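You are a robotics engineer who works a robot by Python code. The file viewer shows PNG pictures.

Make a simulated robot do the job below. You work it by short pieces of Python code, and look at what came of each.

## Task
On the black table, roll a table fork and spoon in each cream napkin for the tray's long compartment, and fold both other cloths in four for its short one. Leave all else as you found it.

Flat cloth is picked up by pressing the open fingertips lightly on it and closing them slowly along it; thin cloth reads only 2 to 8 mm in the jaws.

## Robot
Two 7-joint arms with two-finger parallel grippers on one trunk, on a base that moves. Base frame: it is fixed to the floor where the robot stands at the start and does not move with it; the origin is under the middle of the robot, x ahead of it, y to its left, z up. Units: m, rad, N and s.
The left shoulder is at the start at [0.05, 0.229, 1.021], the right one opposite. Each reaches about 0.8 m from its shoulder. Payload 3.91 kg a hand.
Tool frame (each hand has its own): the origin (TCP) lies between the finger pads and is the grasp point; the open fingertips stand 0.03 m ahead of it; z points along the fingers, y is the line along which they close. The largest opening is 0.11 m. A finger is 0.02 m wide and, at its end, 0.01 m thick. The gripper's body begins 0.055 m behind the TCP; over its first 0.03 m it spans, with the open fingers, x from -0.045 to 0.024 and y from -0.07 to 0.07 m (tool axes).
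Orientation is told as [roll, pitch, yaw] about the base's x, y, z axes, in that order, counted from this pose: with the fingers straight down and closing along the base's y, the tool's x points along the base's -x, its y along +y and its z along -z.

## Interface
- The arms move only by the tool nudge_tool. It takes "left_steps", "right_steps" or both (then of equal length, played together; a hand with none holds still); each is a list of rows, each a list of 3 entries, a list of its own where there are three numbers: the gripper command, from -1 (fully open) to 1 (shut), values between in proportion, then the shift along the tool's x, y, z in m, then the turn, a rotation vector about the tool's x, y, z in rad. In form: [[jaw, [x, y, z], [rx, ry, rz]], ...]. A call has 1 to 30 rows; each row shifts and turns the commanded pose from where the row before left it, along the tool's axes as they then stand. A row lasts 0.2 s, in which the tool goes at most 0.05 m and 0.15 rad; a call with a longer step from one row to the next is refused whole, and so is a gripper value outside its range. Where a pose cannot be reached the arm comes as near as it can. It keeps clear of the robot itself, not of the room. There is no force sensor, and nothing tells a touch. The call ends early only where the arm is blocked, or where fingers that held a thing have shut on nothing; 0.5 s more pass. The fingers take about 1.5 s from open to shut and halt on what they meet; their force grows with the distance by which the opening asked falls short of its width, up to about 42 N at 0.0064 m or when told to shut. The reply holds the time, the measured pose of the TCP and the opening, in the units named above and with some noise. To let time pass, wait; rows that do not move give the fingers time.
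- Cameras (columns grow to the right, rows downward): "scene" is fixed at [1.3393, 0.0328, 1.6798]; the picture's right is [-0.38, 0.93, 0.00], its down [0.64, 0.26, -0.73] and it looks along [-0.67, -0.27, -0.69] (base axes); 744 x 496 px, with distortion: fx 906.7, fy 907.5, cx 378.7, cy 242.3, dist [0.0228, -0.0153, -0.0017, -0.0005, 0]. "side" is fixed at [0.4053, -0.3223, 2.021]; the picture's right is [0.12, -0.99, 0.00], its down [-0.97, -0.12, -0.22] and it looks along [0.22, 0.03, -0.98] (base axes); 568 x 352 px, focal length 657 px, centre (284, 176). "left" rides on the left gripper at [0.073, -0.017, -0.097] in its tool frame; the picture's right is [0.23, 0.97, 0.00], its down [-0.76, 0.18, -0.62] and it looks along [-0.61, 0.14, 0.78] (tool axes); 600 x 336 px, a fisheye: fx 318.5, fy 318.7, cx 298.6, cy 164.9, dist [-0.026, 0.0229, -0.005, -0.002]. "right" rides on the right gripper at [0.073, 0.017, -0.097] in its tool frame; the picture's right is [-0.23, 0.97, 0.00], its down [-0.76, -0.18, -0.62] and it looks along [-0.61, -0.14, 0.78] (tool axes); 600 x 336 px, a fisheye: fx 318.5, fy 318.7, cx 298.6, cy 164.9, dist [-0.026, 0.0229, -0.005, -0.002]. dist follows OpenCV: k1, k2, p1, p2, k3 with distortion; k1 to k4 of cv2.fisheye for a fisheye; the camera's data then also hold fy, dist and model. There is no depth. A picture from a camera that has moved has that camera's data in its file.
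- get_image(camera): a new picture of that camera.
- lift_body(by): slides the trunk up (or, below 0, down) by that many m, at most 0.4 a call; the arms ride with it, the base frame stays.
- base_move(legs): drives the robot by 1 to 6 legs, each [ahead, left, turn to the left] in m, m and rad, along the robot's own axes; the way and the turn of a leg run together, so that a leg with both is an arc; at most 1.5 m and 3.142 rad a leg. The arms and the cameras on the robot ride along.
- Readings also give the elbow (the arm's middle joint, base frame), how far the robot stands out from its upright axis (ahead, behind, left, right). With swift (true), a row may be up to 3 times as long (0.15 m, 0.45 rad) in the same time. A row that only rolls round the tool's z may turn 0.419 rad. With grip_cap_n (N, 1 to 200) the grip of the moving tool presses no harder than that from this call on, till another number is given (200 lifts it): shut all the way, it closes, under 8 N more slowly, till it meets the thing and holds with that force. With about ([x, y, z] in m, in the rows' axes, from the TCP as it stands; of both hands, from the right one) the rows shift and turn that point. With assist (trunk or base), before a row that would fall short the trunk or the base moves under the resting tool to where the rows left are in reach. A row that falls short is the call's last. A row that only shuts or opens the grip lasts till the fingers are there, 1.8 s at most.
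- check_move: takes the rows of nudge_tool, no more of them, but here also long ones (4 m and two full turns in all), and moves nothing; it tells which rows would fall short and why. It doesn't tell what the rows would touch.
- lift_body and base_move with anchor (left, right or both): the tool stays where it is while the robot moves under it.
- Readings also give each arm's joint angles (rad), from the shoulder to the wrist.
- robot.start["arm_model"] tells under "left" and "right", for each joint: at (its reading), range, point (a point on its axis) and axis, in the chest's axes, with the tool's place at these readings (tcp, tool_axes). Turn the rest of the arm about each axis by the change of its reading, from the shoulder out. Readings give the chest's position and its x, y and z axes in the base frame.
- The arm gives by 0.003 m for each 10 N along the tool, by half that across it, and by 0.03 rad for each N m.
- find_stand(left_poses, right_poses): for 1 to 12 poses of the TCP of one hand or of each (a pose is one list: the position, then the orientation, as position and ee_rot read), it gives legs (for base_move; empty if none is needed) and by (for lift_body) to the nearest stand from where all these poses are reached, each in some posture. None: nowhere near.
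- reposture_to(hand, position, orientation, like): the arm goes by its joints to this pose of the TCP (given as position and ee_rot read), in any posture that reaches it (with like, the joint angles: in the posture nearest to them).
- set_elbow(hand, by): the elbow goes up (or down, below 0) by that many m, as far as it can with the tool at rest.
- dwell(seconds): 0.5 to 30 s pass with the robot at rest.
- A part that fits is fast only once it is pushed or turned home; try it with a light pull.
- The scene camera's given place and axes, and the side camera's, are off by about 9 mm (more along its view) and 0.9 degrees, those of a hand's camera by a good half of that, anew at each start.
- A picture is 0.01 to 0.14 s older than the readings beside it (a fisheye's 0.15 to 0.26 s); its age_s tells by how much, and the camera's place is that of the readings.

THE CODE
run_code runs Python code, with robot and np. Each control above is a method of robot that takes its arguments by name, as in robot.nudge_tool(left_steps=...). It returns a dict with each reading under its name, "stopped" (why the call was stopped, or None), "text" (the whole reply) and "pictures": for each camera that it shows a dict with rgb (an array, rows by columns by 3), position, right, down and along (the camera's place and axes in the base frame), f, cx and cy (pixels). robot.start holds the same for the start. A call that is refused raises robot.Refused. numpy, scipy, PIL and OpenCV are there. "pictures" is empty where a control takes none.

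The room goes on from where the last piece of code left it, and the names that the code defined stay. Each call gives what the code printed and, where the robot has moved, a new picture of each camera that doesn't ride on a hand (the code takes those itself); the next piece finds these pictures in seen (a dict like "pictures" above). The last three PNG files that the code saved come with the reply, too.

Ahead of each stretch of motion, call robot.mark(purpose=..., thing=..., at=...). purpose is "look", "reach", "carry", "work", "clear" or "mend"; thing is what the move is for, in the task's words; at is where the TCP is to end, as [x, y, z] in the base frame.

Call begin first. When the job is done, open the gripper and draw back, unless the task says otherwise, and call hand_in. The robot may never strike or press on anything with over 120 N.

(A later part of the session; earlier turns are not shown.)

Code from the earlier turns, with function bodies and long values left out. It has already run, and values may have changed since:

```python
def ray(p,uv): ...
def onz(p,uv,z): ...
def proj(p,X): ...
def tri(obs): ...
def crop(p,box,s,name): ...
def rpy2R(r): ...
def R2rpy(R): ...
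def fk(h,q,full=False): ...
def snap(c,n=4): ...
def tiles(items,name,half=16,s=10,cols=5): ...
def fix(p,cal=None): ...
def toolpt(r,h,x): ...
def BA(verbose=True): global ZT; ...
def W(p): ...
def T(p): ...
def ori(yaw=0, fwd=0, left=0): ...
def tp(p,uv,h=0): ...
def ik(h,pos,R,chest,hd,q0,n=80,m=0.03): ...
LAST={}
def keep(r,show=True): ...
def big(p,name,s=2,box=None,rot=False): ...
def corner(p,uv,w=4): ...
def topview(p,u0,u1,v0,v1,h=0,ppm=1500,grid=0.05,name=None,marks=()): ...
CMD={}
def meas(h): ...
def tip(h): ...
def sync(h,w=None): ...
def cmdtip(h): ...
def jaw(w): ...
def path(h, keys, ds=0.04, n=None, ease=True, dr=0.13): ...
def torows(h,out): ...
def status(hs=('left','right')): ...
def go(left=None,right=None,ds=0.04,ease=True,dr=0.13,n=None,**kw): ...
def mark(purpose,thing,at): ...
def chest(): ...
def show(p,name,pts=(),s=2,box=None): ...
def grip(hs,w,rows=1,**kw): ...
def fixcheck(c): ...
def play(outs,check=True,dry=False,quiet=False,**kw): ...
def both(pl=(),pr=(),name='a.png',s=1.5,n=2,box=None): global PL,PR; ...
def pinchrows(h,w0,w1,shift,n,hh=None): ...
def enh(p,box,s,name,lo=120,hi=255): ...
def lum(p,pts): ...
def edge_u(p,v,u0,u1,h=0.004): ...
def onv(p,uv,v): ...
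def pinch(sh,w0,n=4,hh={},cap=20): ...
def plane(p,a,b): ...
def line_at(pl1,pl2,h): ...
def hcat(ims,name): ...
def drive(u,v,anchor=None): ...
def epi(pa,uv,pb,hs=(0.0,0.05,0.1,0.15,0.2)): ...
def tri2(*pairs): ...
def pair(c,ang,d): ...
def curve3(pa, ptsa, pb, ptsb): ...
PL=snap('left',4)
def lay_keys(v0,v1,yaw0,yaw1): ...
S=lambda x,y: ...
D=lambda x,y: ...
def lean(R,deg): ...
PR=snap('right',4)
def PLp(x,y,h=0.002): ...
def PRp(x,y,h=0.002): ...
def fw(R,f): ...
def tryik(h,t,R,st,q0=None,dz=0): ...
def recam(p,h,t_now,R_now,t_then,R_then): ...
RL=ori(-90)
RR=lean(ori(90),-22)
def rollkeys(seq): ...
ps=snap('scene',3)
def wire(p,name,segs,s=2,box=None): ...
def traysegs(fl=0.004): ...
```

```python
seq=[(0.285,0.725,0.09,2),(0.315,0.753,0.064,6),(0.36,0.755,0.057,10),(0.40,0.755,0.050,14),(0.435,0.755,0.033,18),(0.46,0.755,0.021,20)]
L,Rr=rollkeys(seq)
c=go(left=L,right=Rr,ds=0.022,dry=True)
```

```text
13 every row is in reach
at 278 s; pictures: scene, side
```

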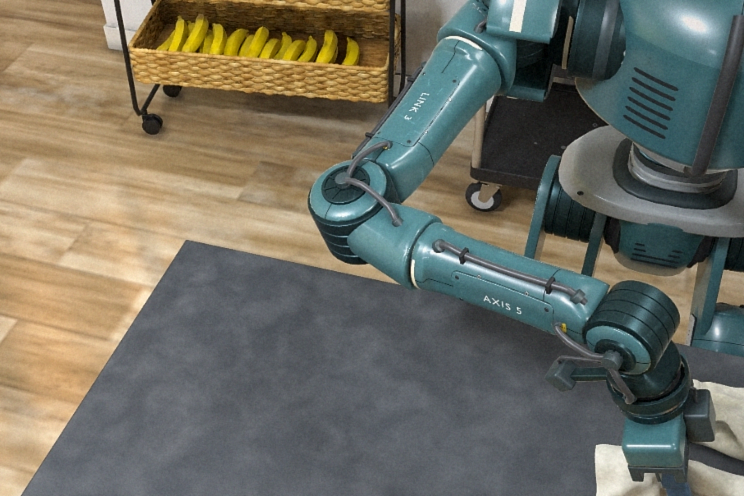

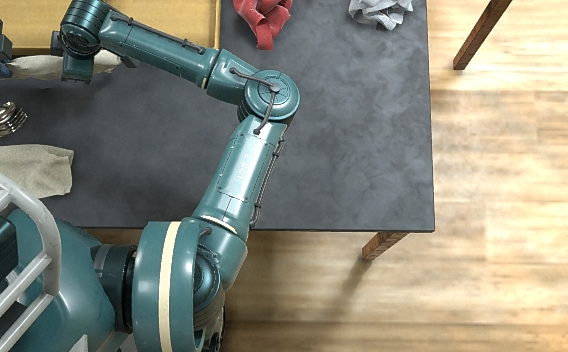

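```python
mark('carry','rolled napkin',(0.46,0.755,0.0255))
go(left=L,right=Rr,ds=0.022)
both(name='b.png',n=3)
pd=snap('side',4); show(pd,'c.png',s=5,box=(0,0,220,120))
```

```text
t 281.2 rows 13
left tip [0.4581 0.8749 0.0204] meas-cmd mm [ 0.1  0.6 -0.6] rot [0.003 0.    0.008] w 0.0063 q [1.48, 0.609, -1.817, 1.22, 1.356, -0.993, -0.834]
right tip [0.4604 0.7548 0.0255] meas-cmd mm [ 0.4 -0.2 -0. ] rot [ 0.     0.001 -0.002] w 0.0142 q [1.267, -0.201, -1.375, 0.555, 1.272, -0.942, -0.92]
at 290 s; pictures: scene, side, b.png, c.png
```

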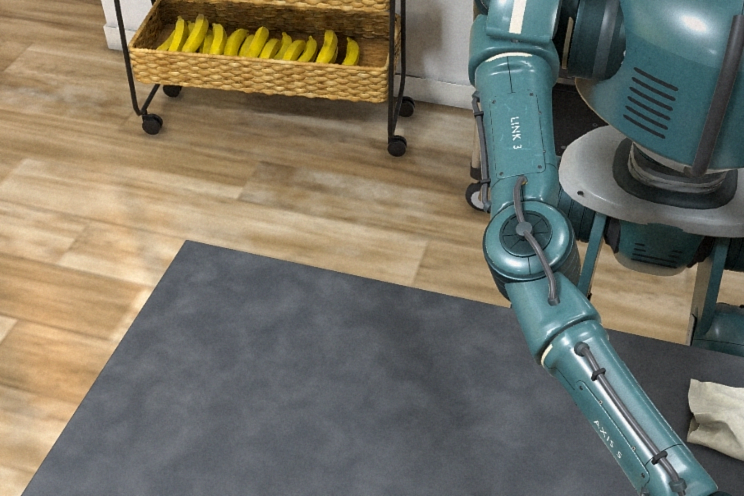

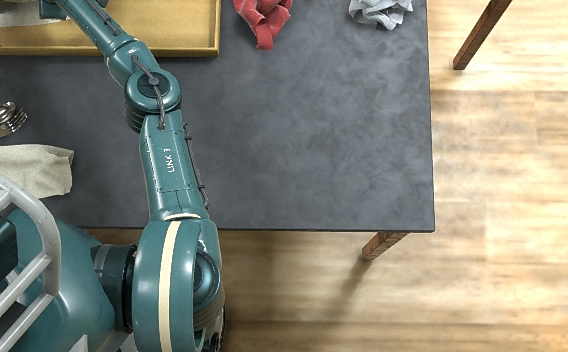

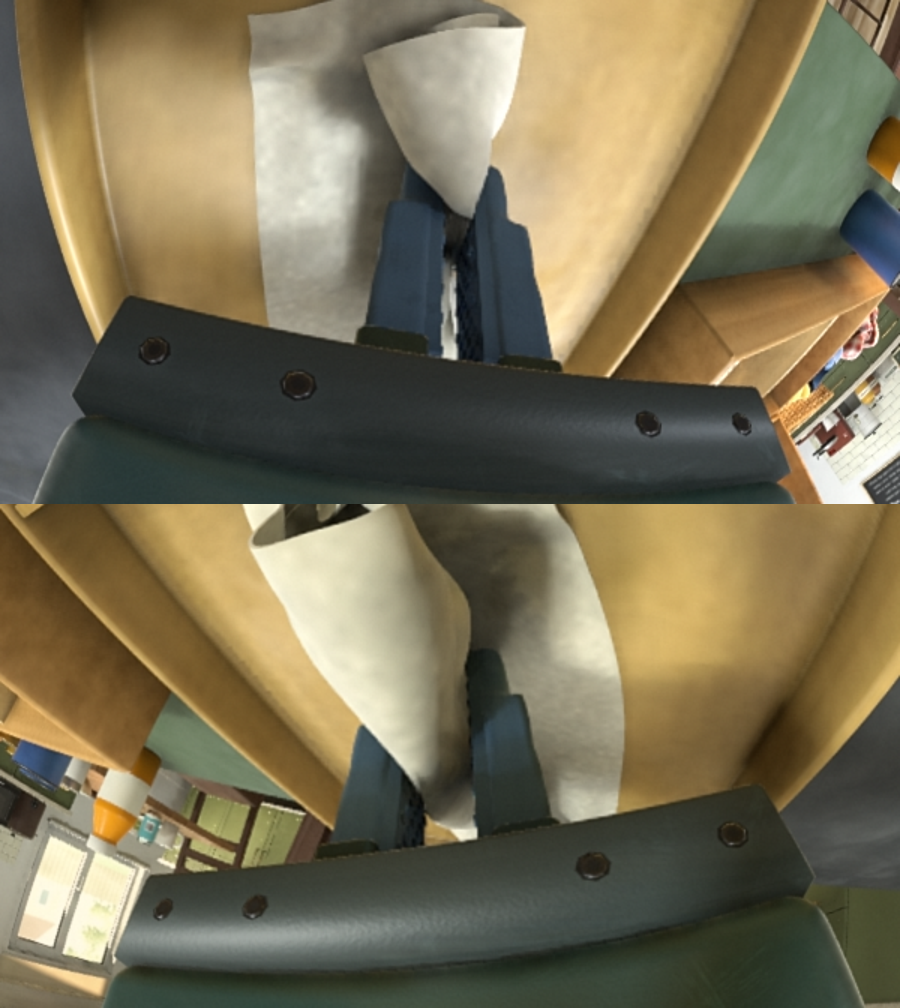

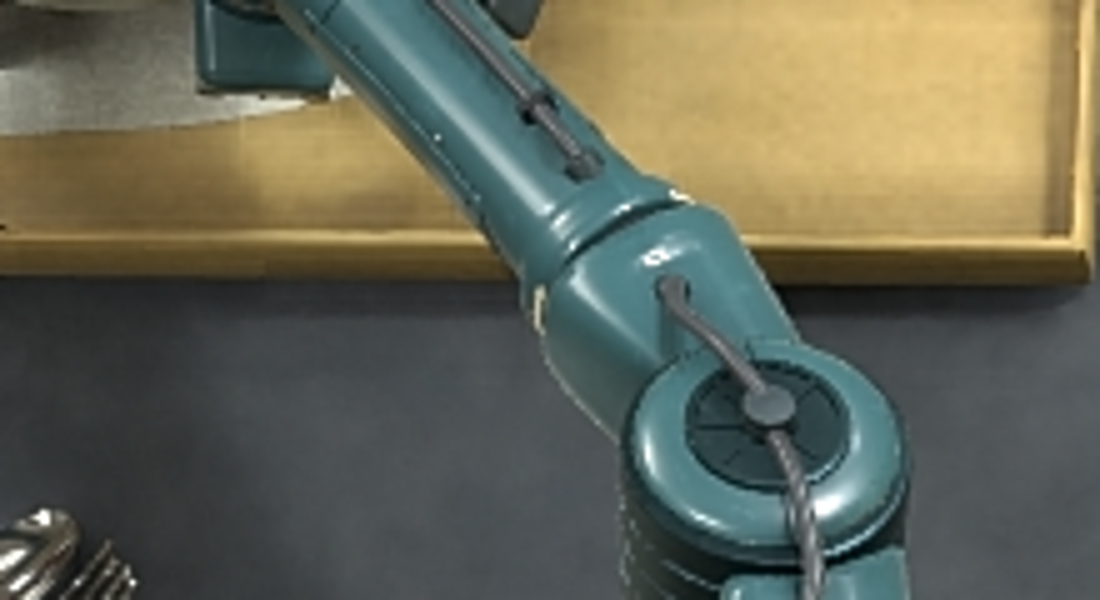

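```python
L,Rr=rollkeys([(0.48,0.757,0.0225,28),(0.503,0.758,0.0245,36)])
c=go(left=L,right=Rr,ds=0.015,dr=0.08,dry=True)
if fixcheck(c):
    go(left=L,right=Rr,ds=0.015,dr=0.08)
    both(name='b.png',n=2)
```

```text
5 every row is in reach
t 296.9 rows 5
left tip [0.5011 0.8772 0.0246] meas-cmd mm [ 0.1 -0.1  0.1] rot [-0.     0.     0.006] w 0.0063 q [1.454, 0.623, -1.857, 1.248, 1.051, -0.756, -0.611]
right tip [0.5026 0.7573 0.028 ] meas-cmd mm [-0.4 -0.7 -1. ] rot [-0.001  0.001 -0.003] w 0.0145 q [1.244, -0.201, -1.456, 0.557, 1.075, -0.689, -0.838]
at 297 s; pictures: scene, side, b.png
```

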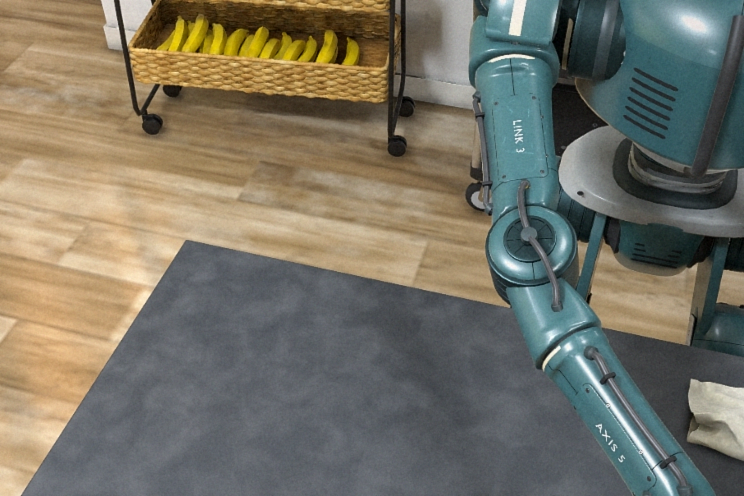

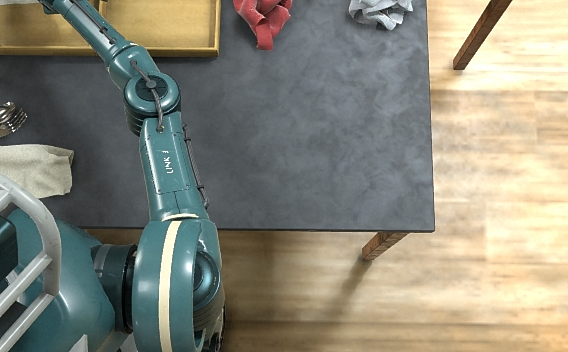

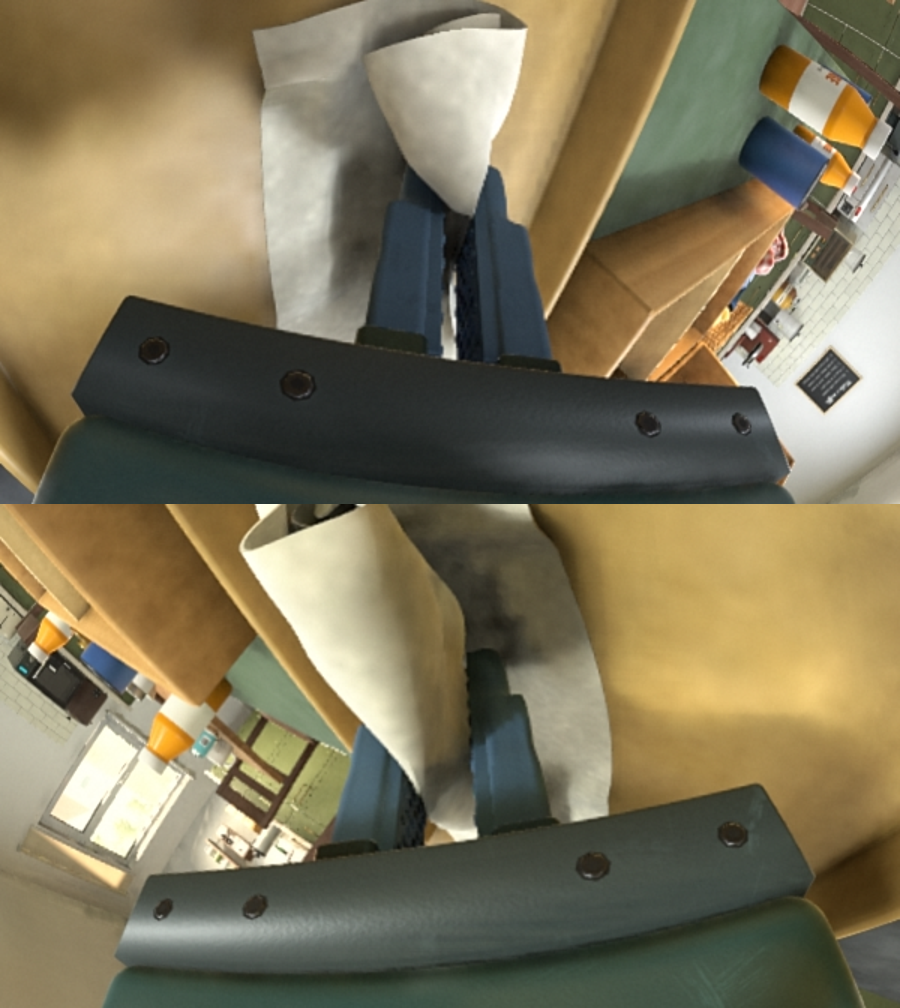

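```python
mark('clear','rolled napkin',(0.46,0.875,0.10))
tl=cmdtip('left'); tr=cmdtip('right')
d=np.array([0.0097,0,0.0055])
go(left=[(tuple(tl+d),None,0.038)],right=[(tuple(tr+d),None,0.038)],n=4)
e=np.array([-0.588,0,0.809])
go(left=[(tuple(tl+d+e*0.045),None,0.042),(tuple(tl+d+e*0.10),fw(RL,25),0.042)],right=[(tuple(tr+d+e*0.045+[0,-0.01,0]),None,0.042),(tuple(tr+d+e*0.10+[0,-0.025,0]),fw(RR,25),0.042)],ds=0.02)
both(name='b.png',n=4)
pd=snap('side',4); show(pd,'c.png',s=5,box=(0,0,220,120))
```

```text
t 298.8 rows 4
left tip [0.5099 0.8772 0.0302] meas-cmd mm [-0.8 -0.1  0.2] rot [ 0.001  0.003 -0.002] w 0.038 q [1.459, 0.602, -1.847, 1.199, 1.096, -0.754, -0.67]
right tip [0.5129 0.7581 0.0343] meas-cmd mm [ 0.2  0.1 -0.2] rot [-0.001 -0.001 -0.002] w 0.0376 q [1.26, -0.265, -1.412, 0.415, 1.138, -0.675, -0.96]
t 300.8 rows 7
left tip [0.4512 0.8766 0.1111] meas-cmd mm [-0.7 -0.7  0.2] rot [0.003 0.001 0.001] w 0.0409 q [1.653, 0.719, -1.81, 1.433, 1.34, -1.079, -0.763]
right tip [0.4532 0.7328 0.1156] meas-cmd mm [-0.7 -0.2  0.2] rot [0.001 0.    0.001] w 0.0406 q [1.398, 0.024, -1.414, 1.0, 1.223, -1.042, -0.672]
at 301 s; pictures: scene, side, b.png, c.png
```

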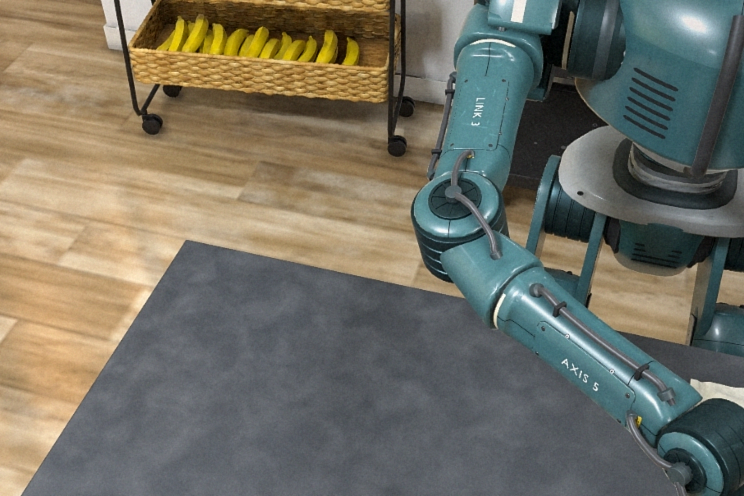

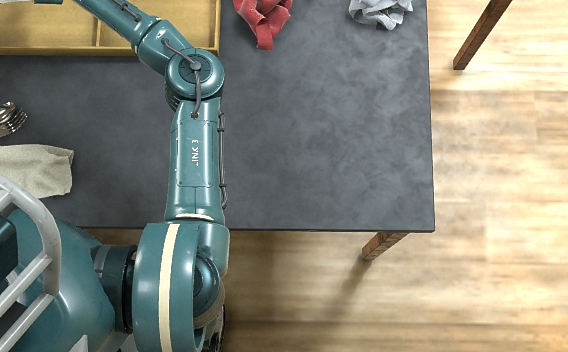

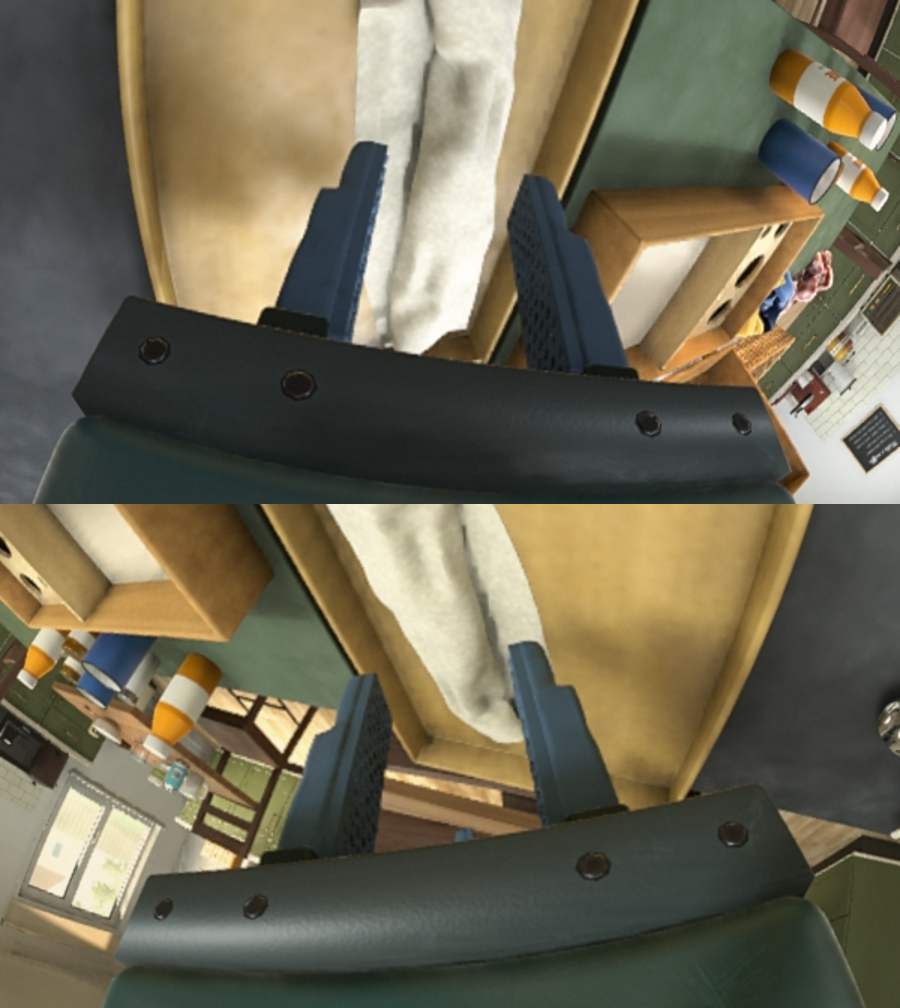

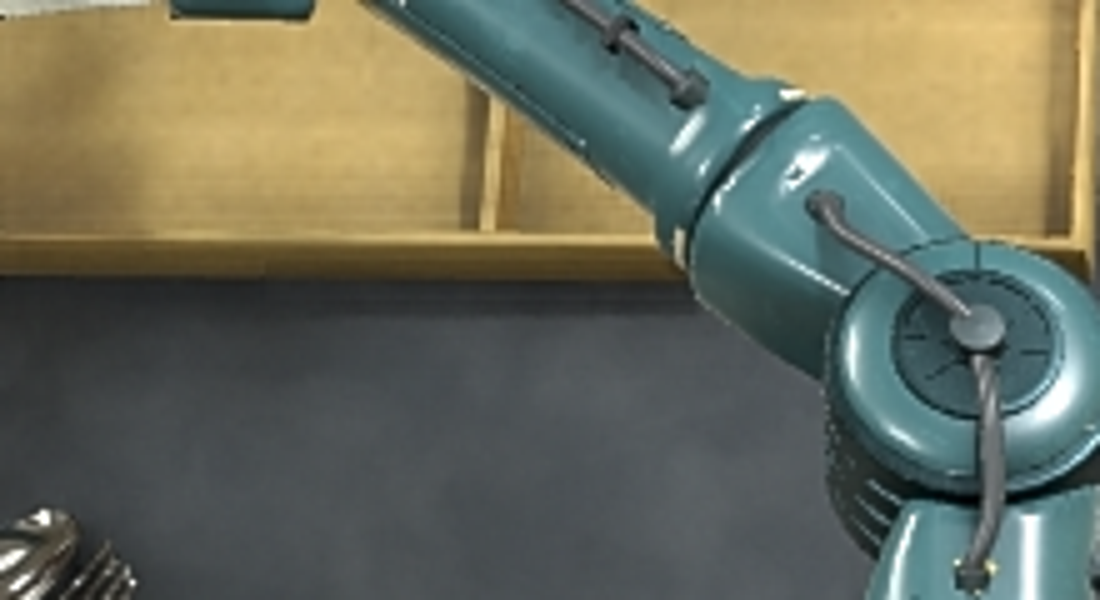

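```python
a=topview(PL,0.40,0.60,0.62,1.0,h=0.012,ppm=3000,grid=0.02,name='a.png')
a=topview(PR,0.40,0.60,0.62,1.0,h=0.012,ppm=3000,grid=0.02,name='b.png')
```

```text
at 301 s; pictures: a.png, b.png
```

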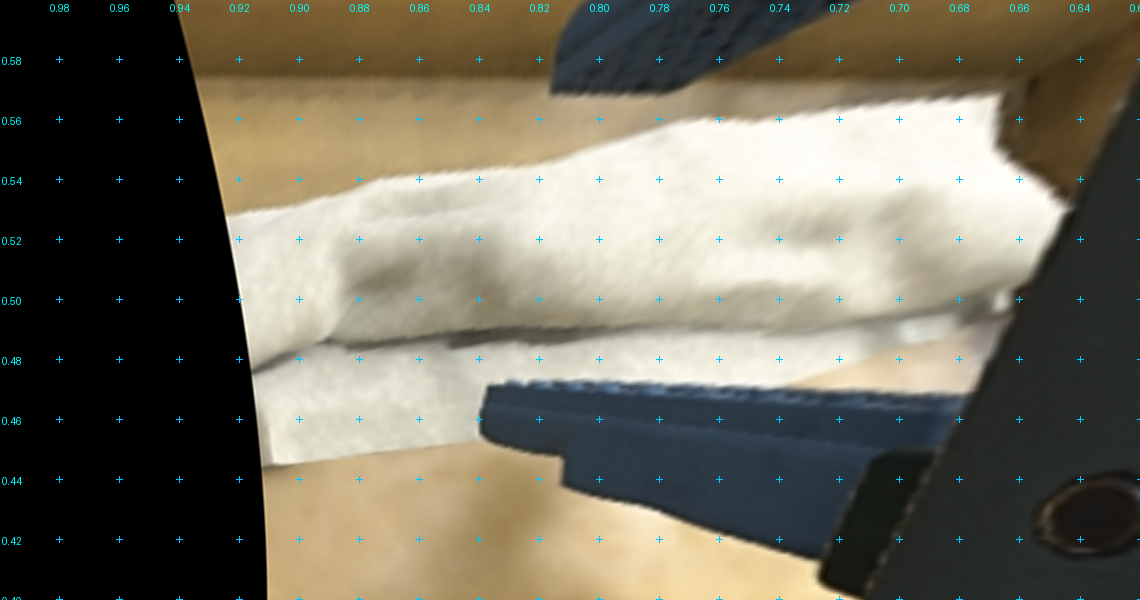

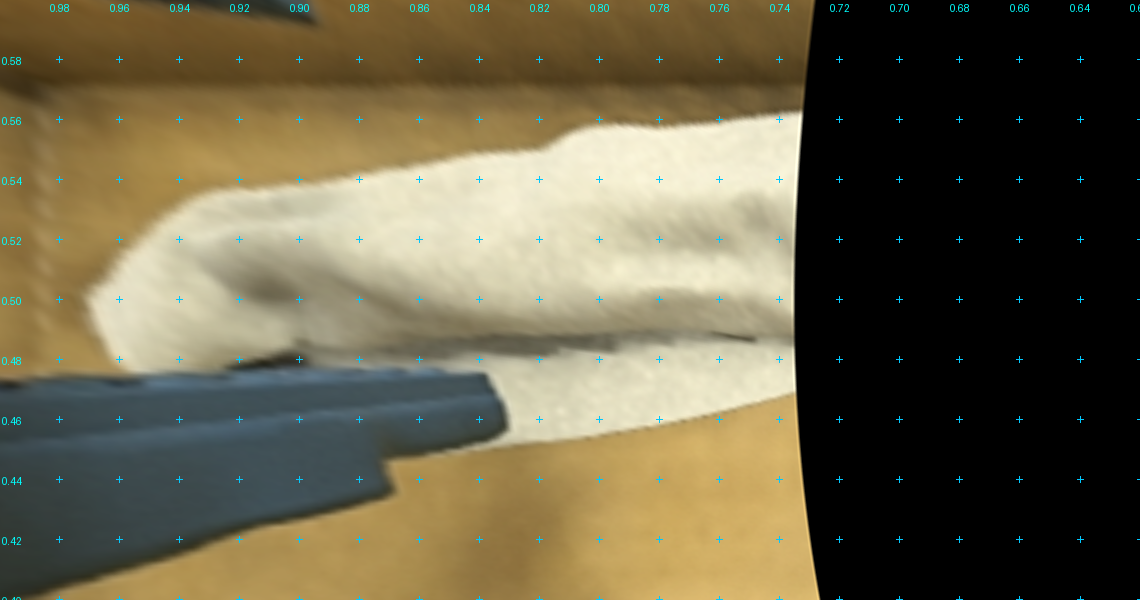

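```python
L=[((0.44,0.865,0.10),ori(-50,15),0.03),((0.447,0.85,0.05),ori(0,0),0.024)]
Rr=[((0.33,0.69,0.13),lean(ori(55,10),-12),0.03),((0.13,0.68,0.11),ori(10),0.027),((0.07,0.685,0.085),ori(0),0.027)]
c=go(left=L+[((0.449,0.85,0.011),None,None),((0.47,0.85,0.045),ori(0,5),None),((0.52,0.85,0.045),ori(0,15),None)],right=Rr,dry=True)
```

```text
17 every row is in reach
at 301 s; pictures: scene, side
```

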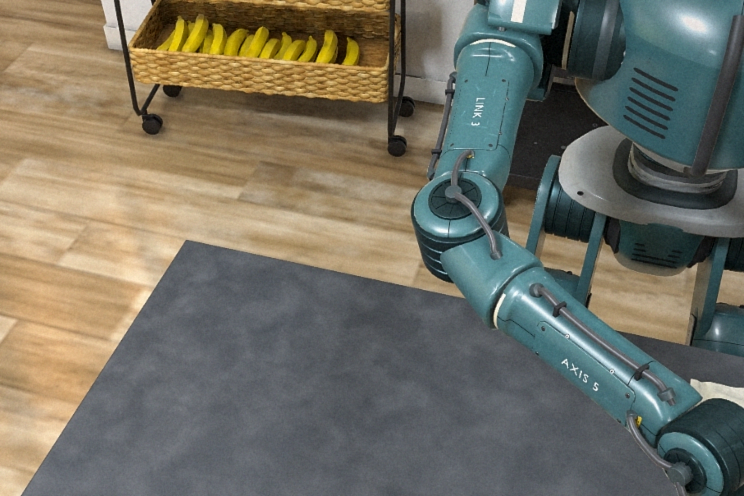

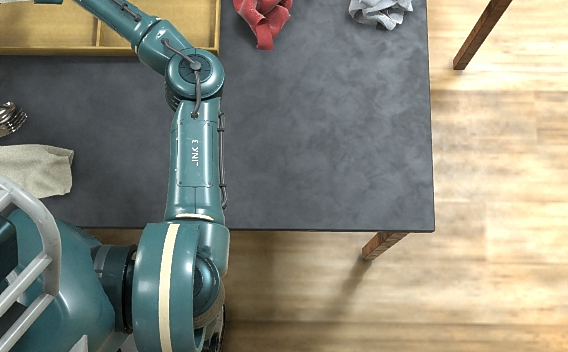

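```python
mark('reach','rolled napkin',(0.449,0.85,0.011))
L=[((0.44,0.865,0.11),ori(-50,15),0.03),((0.442,0.85,0.075),ori(0,0),0.024)]
go(left=L,right=Rr)
both(name='b.png',n=4)
a=topview(PL,0.40,0.60,0.62,1.0,h=0.009,ppm=3000,grid=0.02,name='a.png')
```

```text
t 304.2 rows 15
left tip [0.4422 0.8494 0.0754] meas-cmd mm [ 0.2 -0.6  0.4] rot [-0.002  0.    -0.   ] w 0.0248 q [1.546, 0.398, -1.731, 0.86, 1.667, -1.428, 0.461]
right tip [0.0693 0.6857 0.0845] meas-cmd mm [-0.7  0.7 -0.5] rot [ 0.003 -0.002 -0.005] w 0.0267 q [1.293, 0.061, -1.525, 2.075, 1.337, -1.724, 1.991]
at 304 s; pictures: scene, side, b.png, a.png
```

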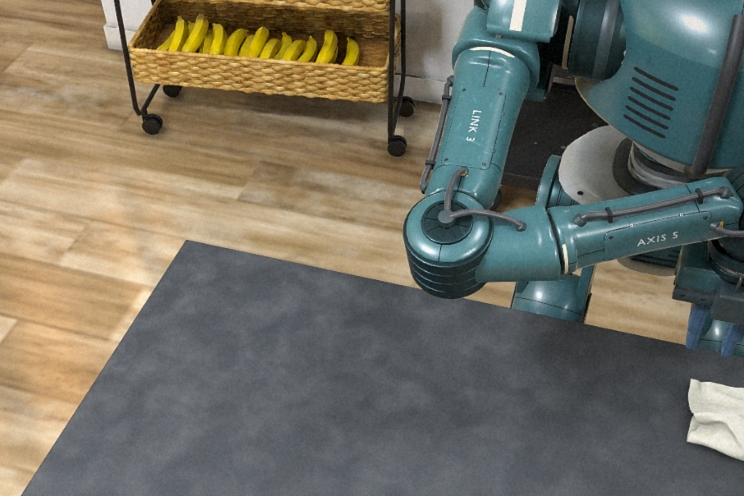

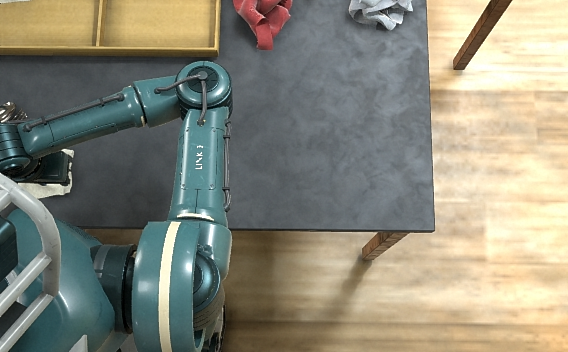

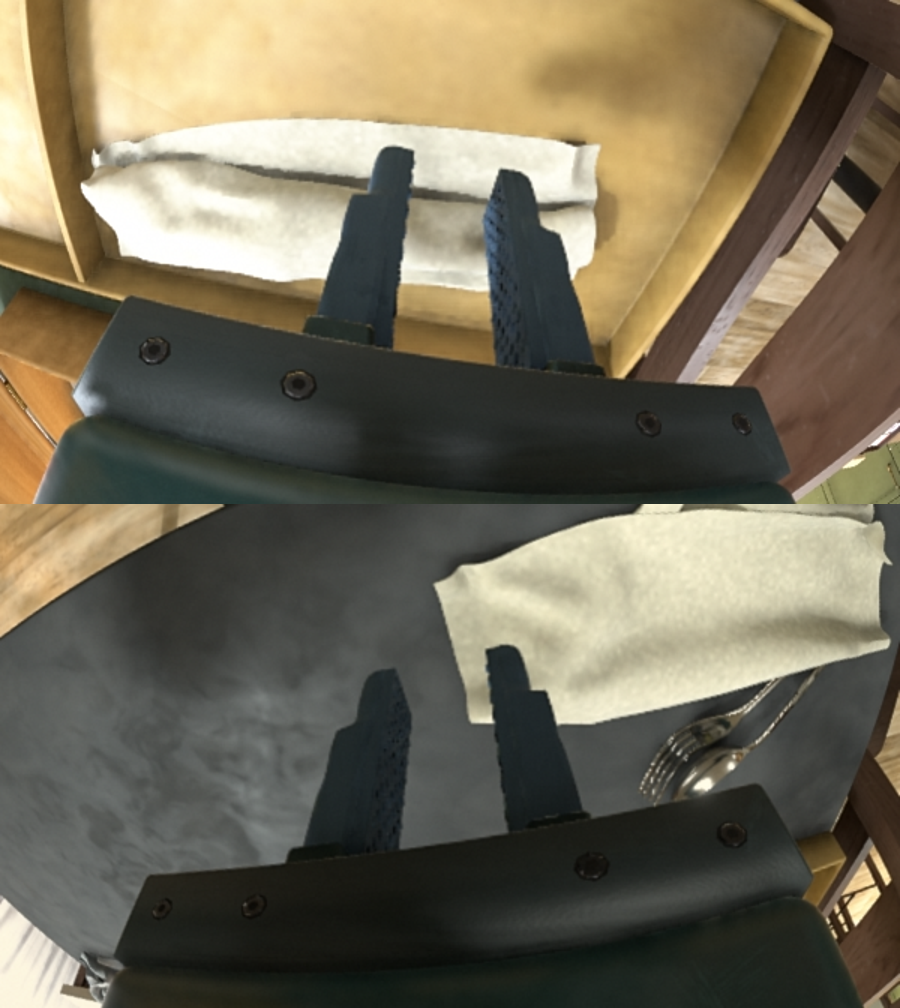

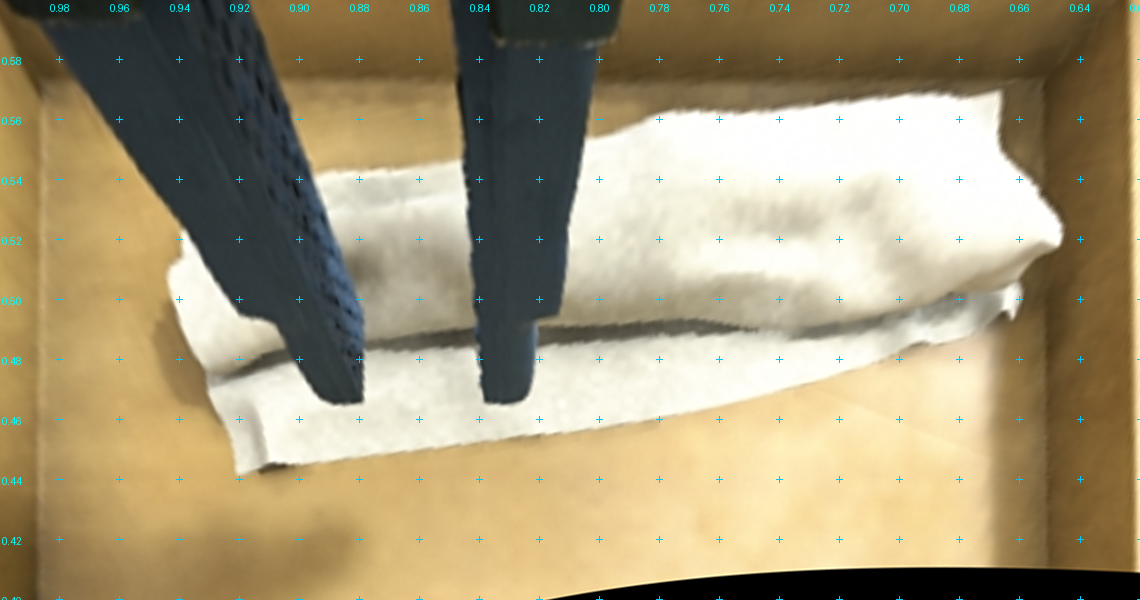

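```python
go(left=[((0.449,0.842,0.03),ori(6),0.022),((0.451,0.84,0.0100),ori(6),0.022)],ds=0.018)
```

```text
t 305.5 rows 5
left tip [0.4507 0.8394 0.0103] meas-cmd mm [-0.3 -0.6  0.3] rot [ 0.    -0.004  0.002] w 0.0218 q [1.421, 0.295, -1.721, 0.682, 1.628, -1.335, 0.501]
at 306 s; pictures: scene, side
```

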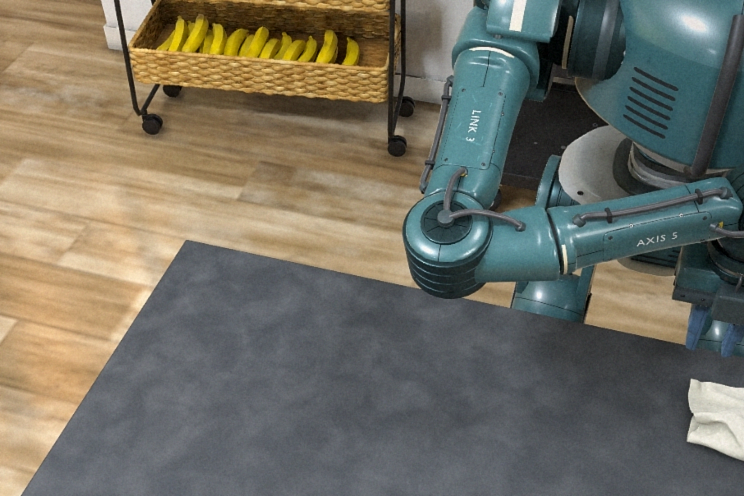

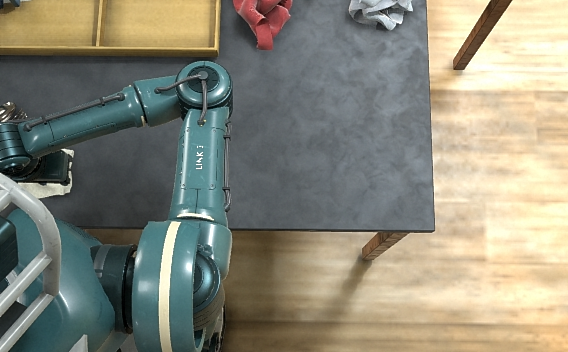

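```python
def touch(hs,want=0.0009,step=0.0012,maxn=4):
    for k in range(maxn):
        todo={}
        for h in hs:
            e=tip(h)[2]-cmdtip(h)[2]
            if e<want: 
                t=cmdtip(h); t[2]-=step; todo[h]=[(W(t)-0.03*CMD[h][1][:,2],CMD[h][1],CMD[h][2])]
        if not todo: return True
        play(todo,check=False)
    return False
t=cmdtip('left'); t[2]=0.0082
play({'left':[(W(t)-0.03*CMD['left'][1][:,2],CMD['left'][1],CMD['left'][2])]},check=False)
print(touch(['left']))
PL=snap('left',2); show(PL,'a.png',s=2)
```

```text
t 306.0 rows 1
left tip [0.4506 0.8394 0.0097] meas-cmd mm [-0.4 -0.6  1.5] rot [ 0.001 -0.005  0.002] w 0.0218 q [1.419, 0.293, -1.719, 0.679, 1.627, -1.332, 0.499]
True
at 306 s; pictures: scene, side, a.png
```

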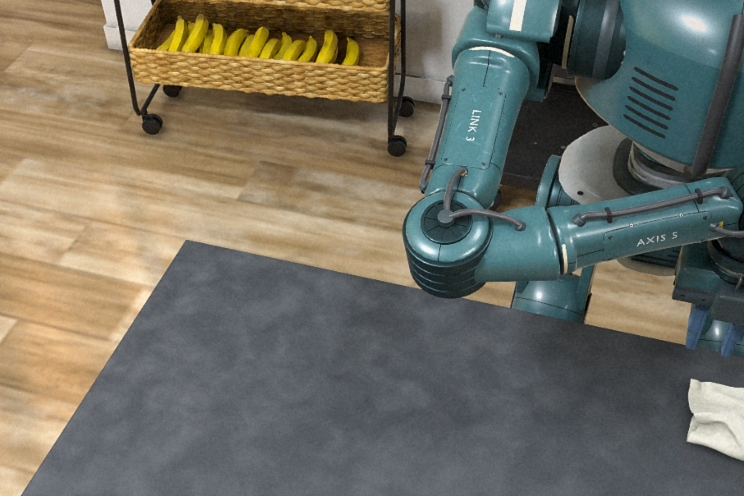

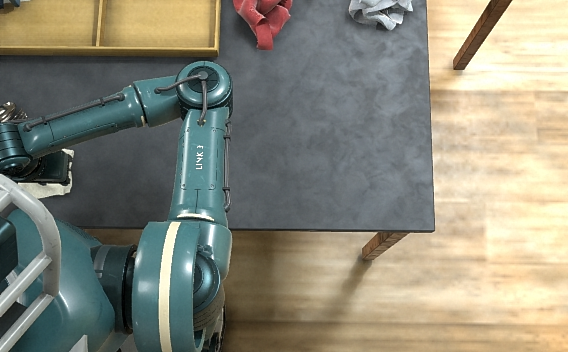

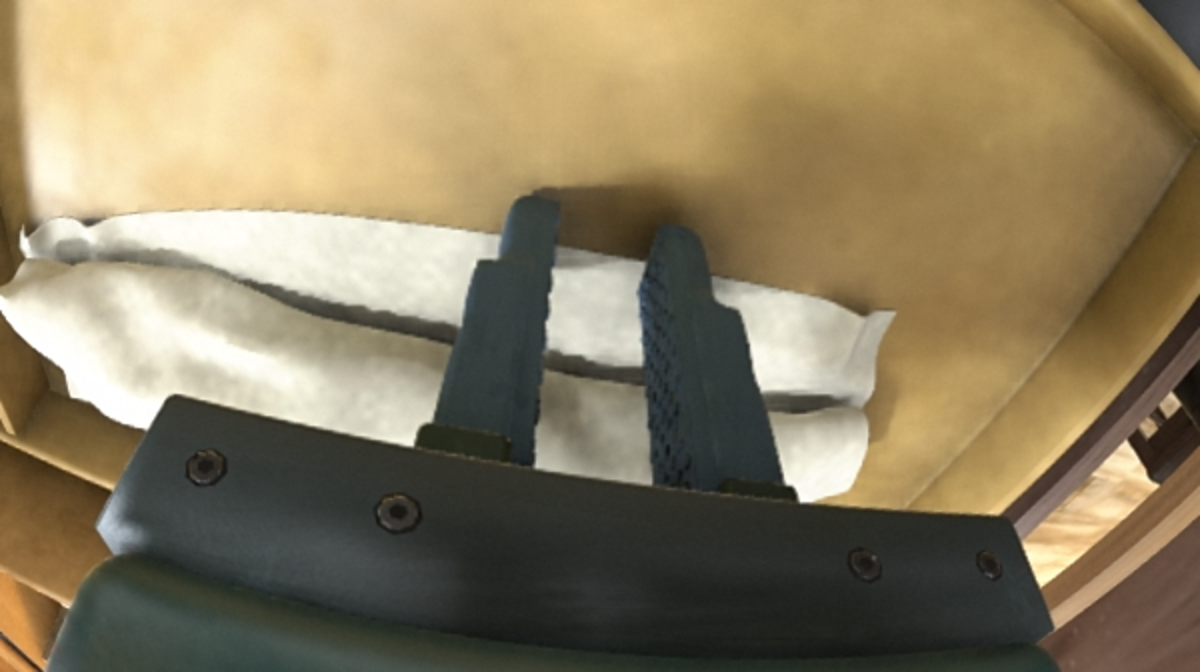

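```python
pinch({'left':(0,0,0)},0.022,n=3)
assert LAST['left_grip_width']>0.0009
mark('work','rolled napkin',(0.515,0.846,0.042))
go(left=[((0.458,0.8405,0.03),ori(6,1),None),((0.482,0.843,0.049),ori(6,5),None),((0.513,0.846,0.044),ori(6,12),None)],ds=0.014)
PL=snap('left',3); show(PL,'a.png',s=2)
pd=snap('side',2); show(pd,'c.png',s=5,box=(0,0,220,120))
```

```text
t 308.1 rows 4
left tip [0.4511 0.8397 0.0097] meas-cmd mm [ 0.1 -0.3  1.5] rot [-0.002 -0.002  0.002] w 0.0017 q [1.417, 0.288, -1.717, 0.665, 1.63, -1.337, 0.49]
t 311.1 rows 8
left tip [0.512  0.8463 0.0443] meas-cmd mm [-1.   0.3  0.3] rot [0.003 0.001 0.001] w 0.0017 q [1.463, 0.229, -1.716, 0.522, 1.597, -1.197, 0.421]
at 311 s; pictures: scene, side, a.png, c.png
```

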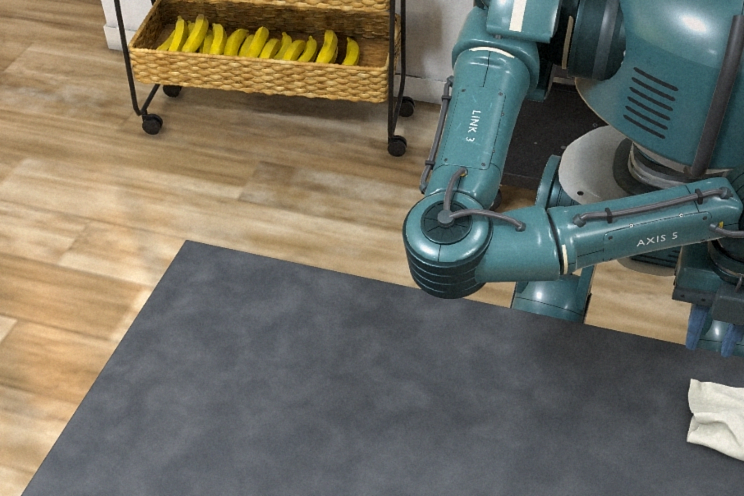

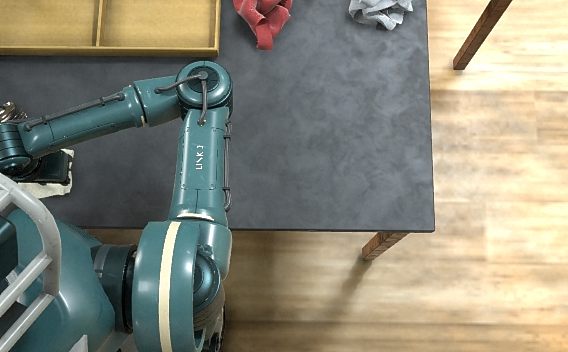

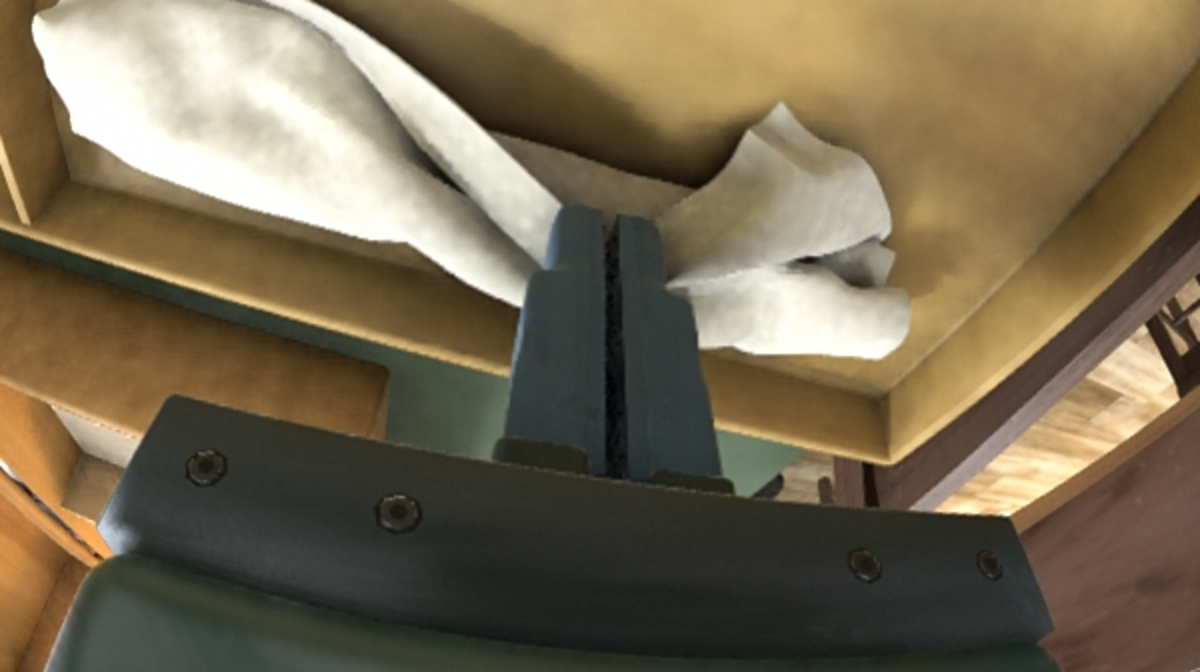

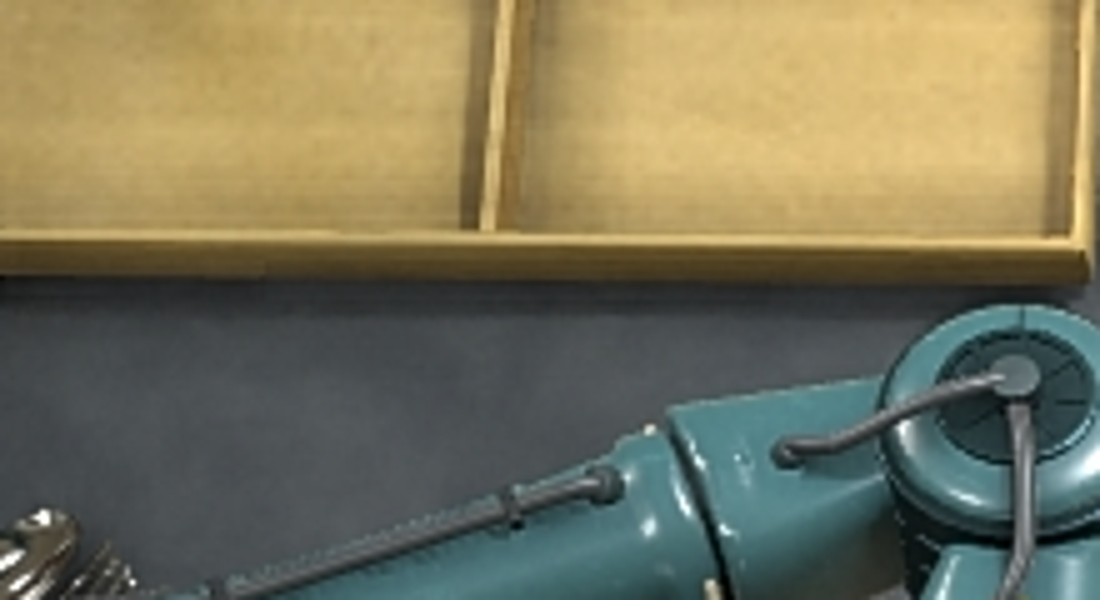

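```python
a=topview(PL,0.42,0.60,0.62,1.0,h=0.025,ppm=3000,grid=0.02,name='a.png')
PR=snap('right',4); show(PR,'b.png',s=6,box=(480,150,600,300))
```

```text
at 311 s; pictures: a.png, b.png
```

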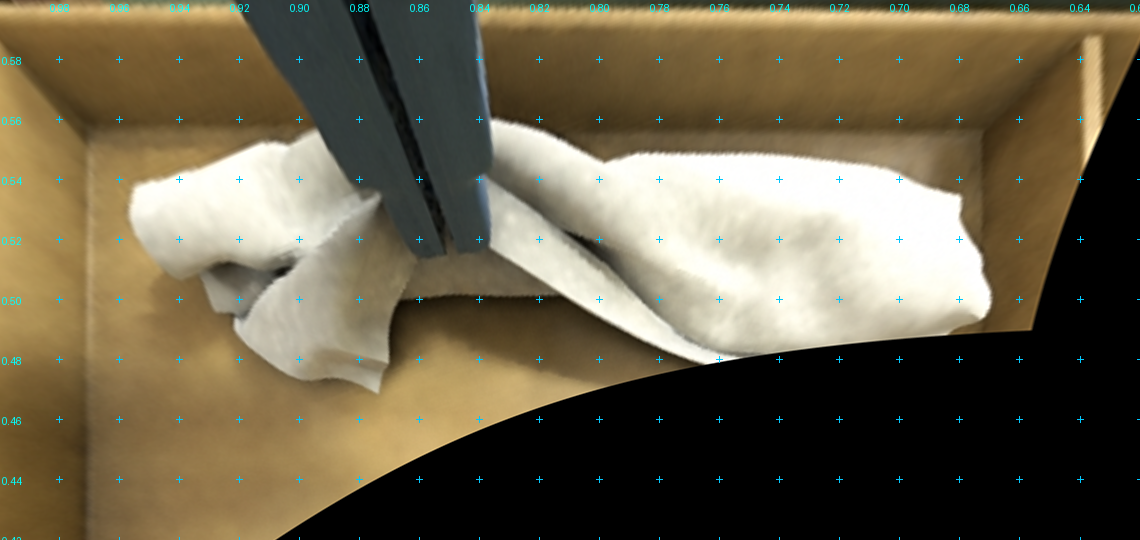

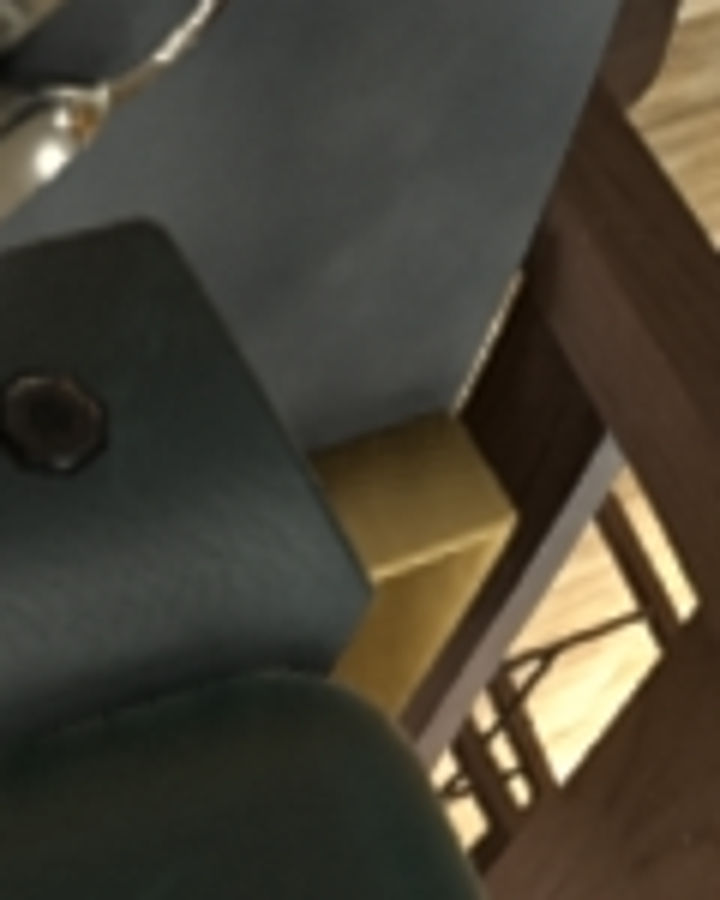

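```python
K1=[((0.528,0.848,0.039),ori(4,16),None)]
K2=[((0.531,0.848,0.0385),ori(4,17),0.024)]
K3=[((0.553,0.848,0.040),ori(4,24),0.03),((0.553,0.848,0.07),ori(3,26),0.03),((0.47,0.85,0.12),ori(0,10),0.03)]
c=go(left=K1+K2+K3,ds=0.015,dry=True)
if fixcheck(c):
    go(left=K1,ds=0.01); go(left=K2,n=2); mark('clear','rolled napkin',(0.47,0.85,0.12)); go(left=K3,ds=0.02)
    PL=snap('left',4); show(PL,'b.png',s=2)
    a=topview(PL,0.42,0.60,0.62,1.0,h=0.02,ppm=3000,grid=0.02,name='a.png')
```

```text
14 every row is in reach
t 312.4 rows 3
left tip [0.5281 0.8475 0.0392] meas-cmd mm [ 0.1 -0.5  0.2] rot [-0.001  0.002 -0.005] w 0.0017 q [1.443, 0.211, -1.703, 0.478, 1.576, -1.121, 0.361]
t 313.0 rows 2
left tip [0.5308 0.8477 0.0381] meas-cmd mm [-0.2 -0.3 -0.4] rot [ 0.004  0.003 -0.004] w 0.0238 q [1.442, 0.215, -1.709, 0.487, 1.566, -1.101, 0.374]
t 315.2 rows 9
left tip [0.4691 0.8499 0.1209] meas-cmd mm [-0.9 -0.1  0.9] rot [ 0.004  0.002 -0.003] w 0.0297 q [1.634, 0.45, -1.74, 0.972, 1.607, -1.339, 0.527]
at 315 s; pictures: scene, side, b.png, a.png
```

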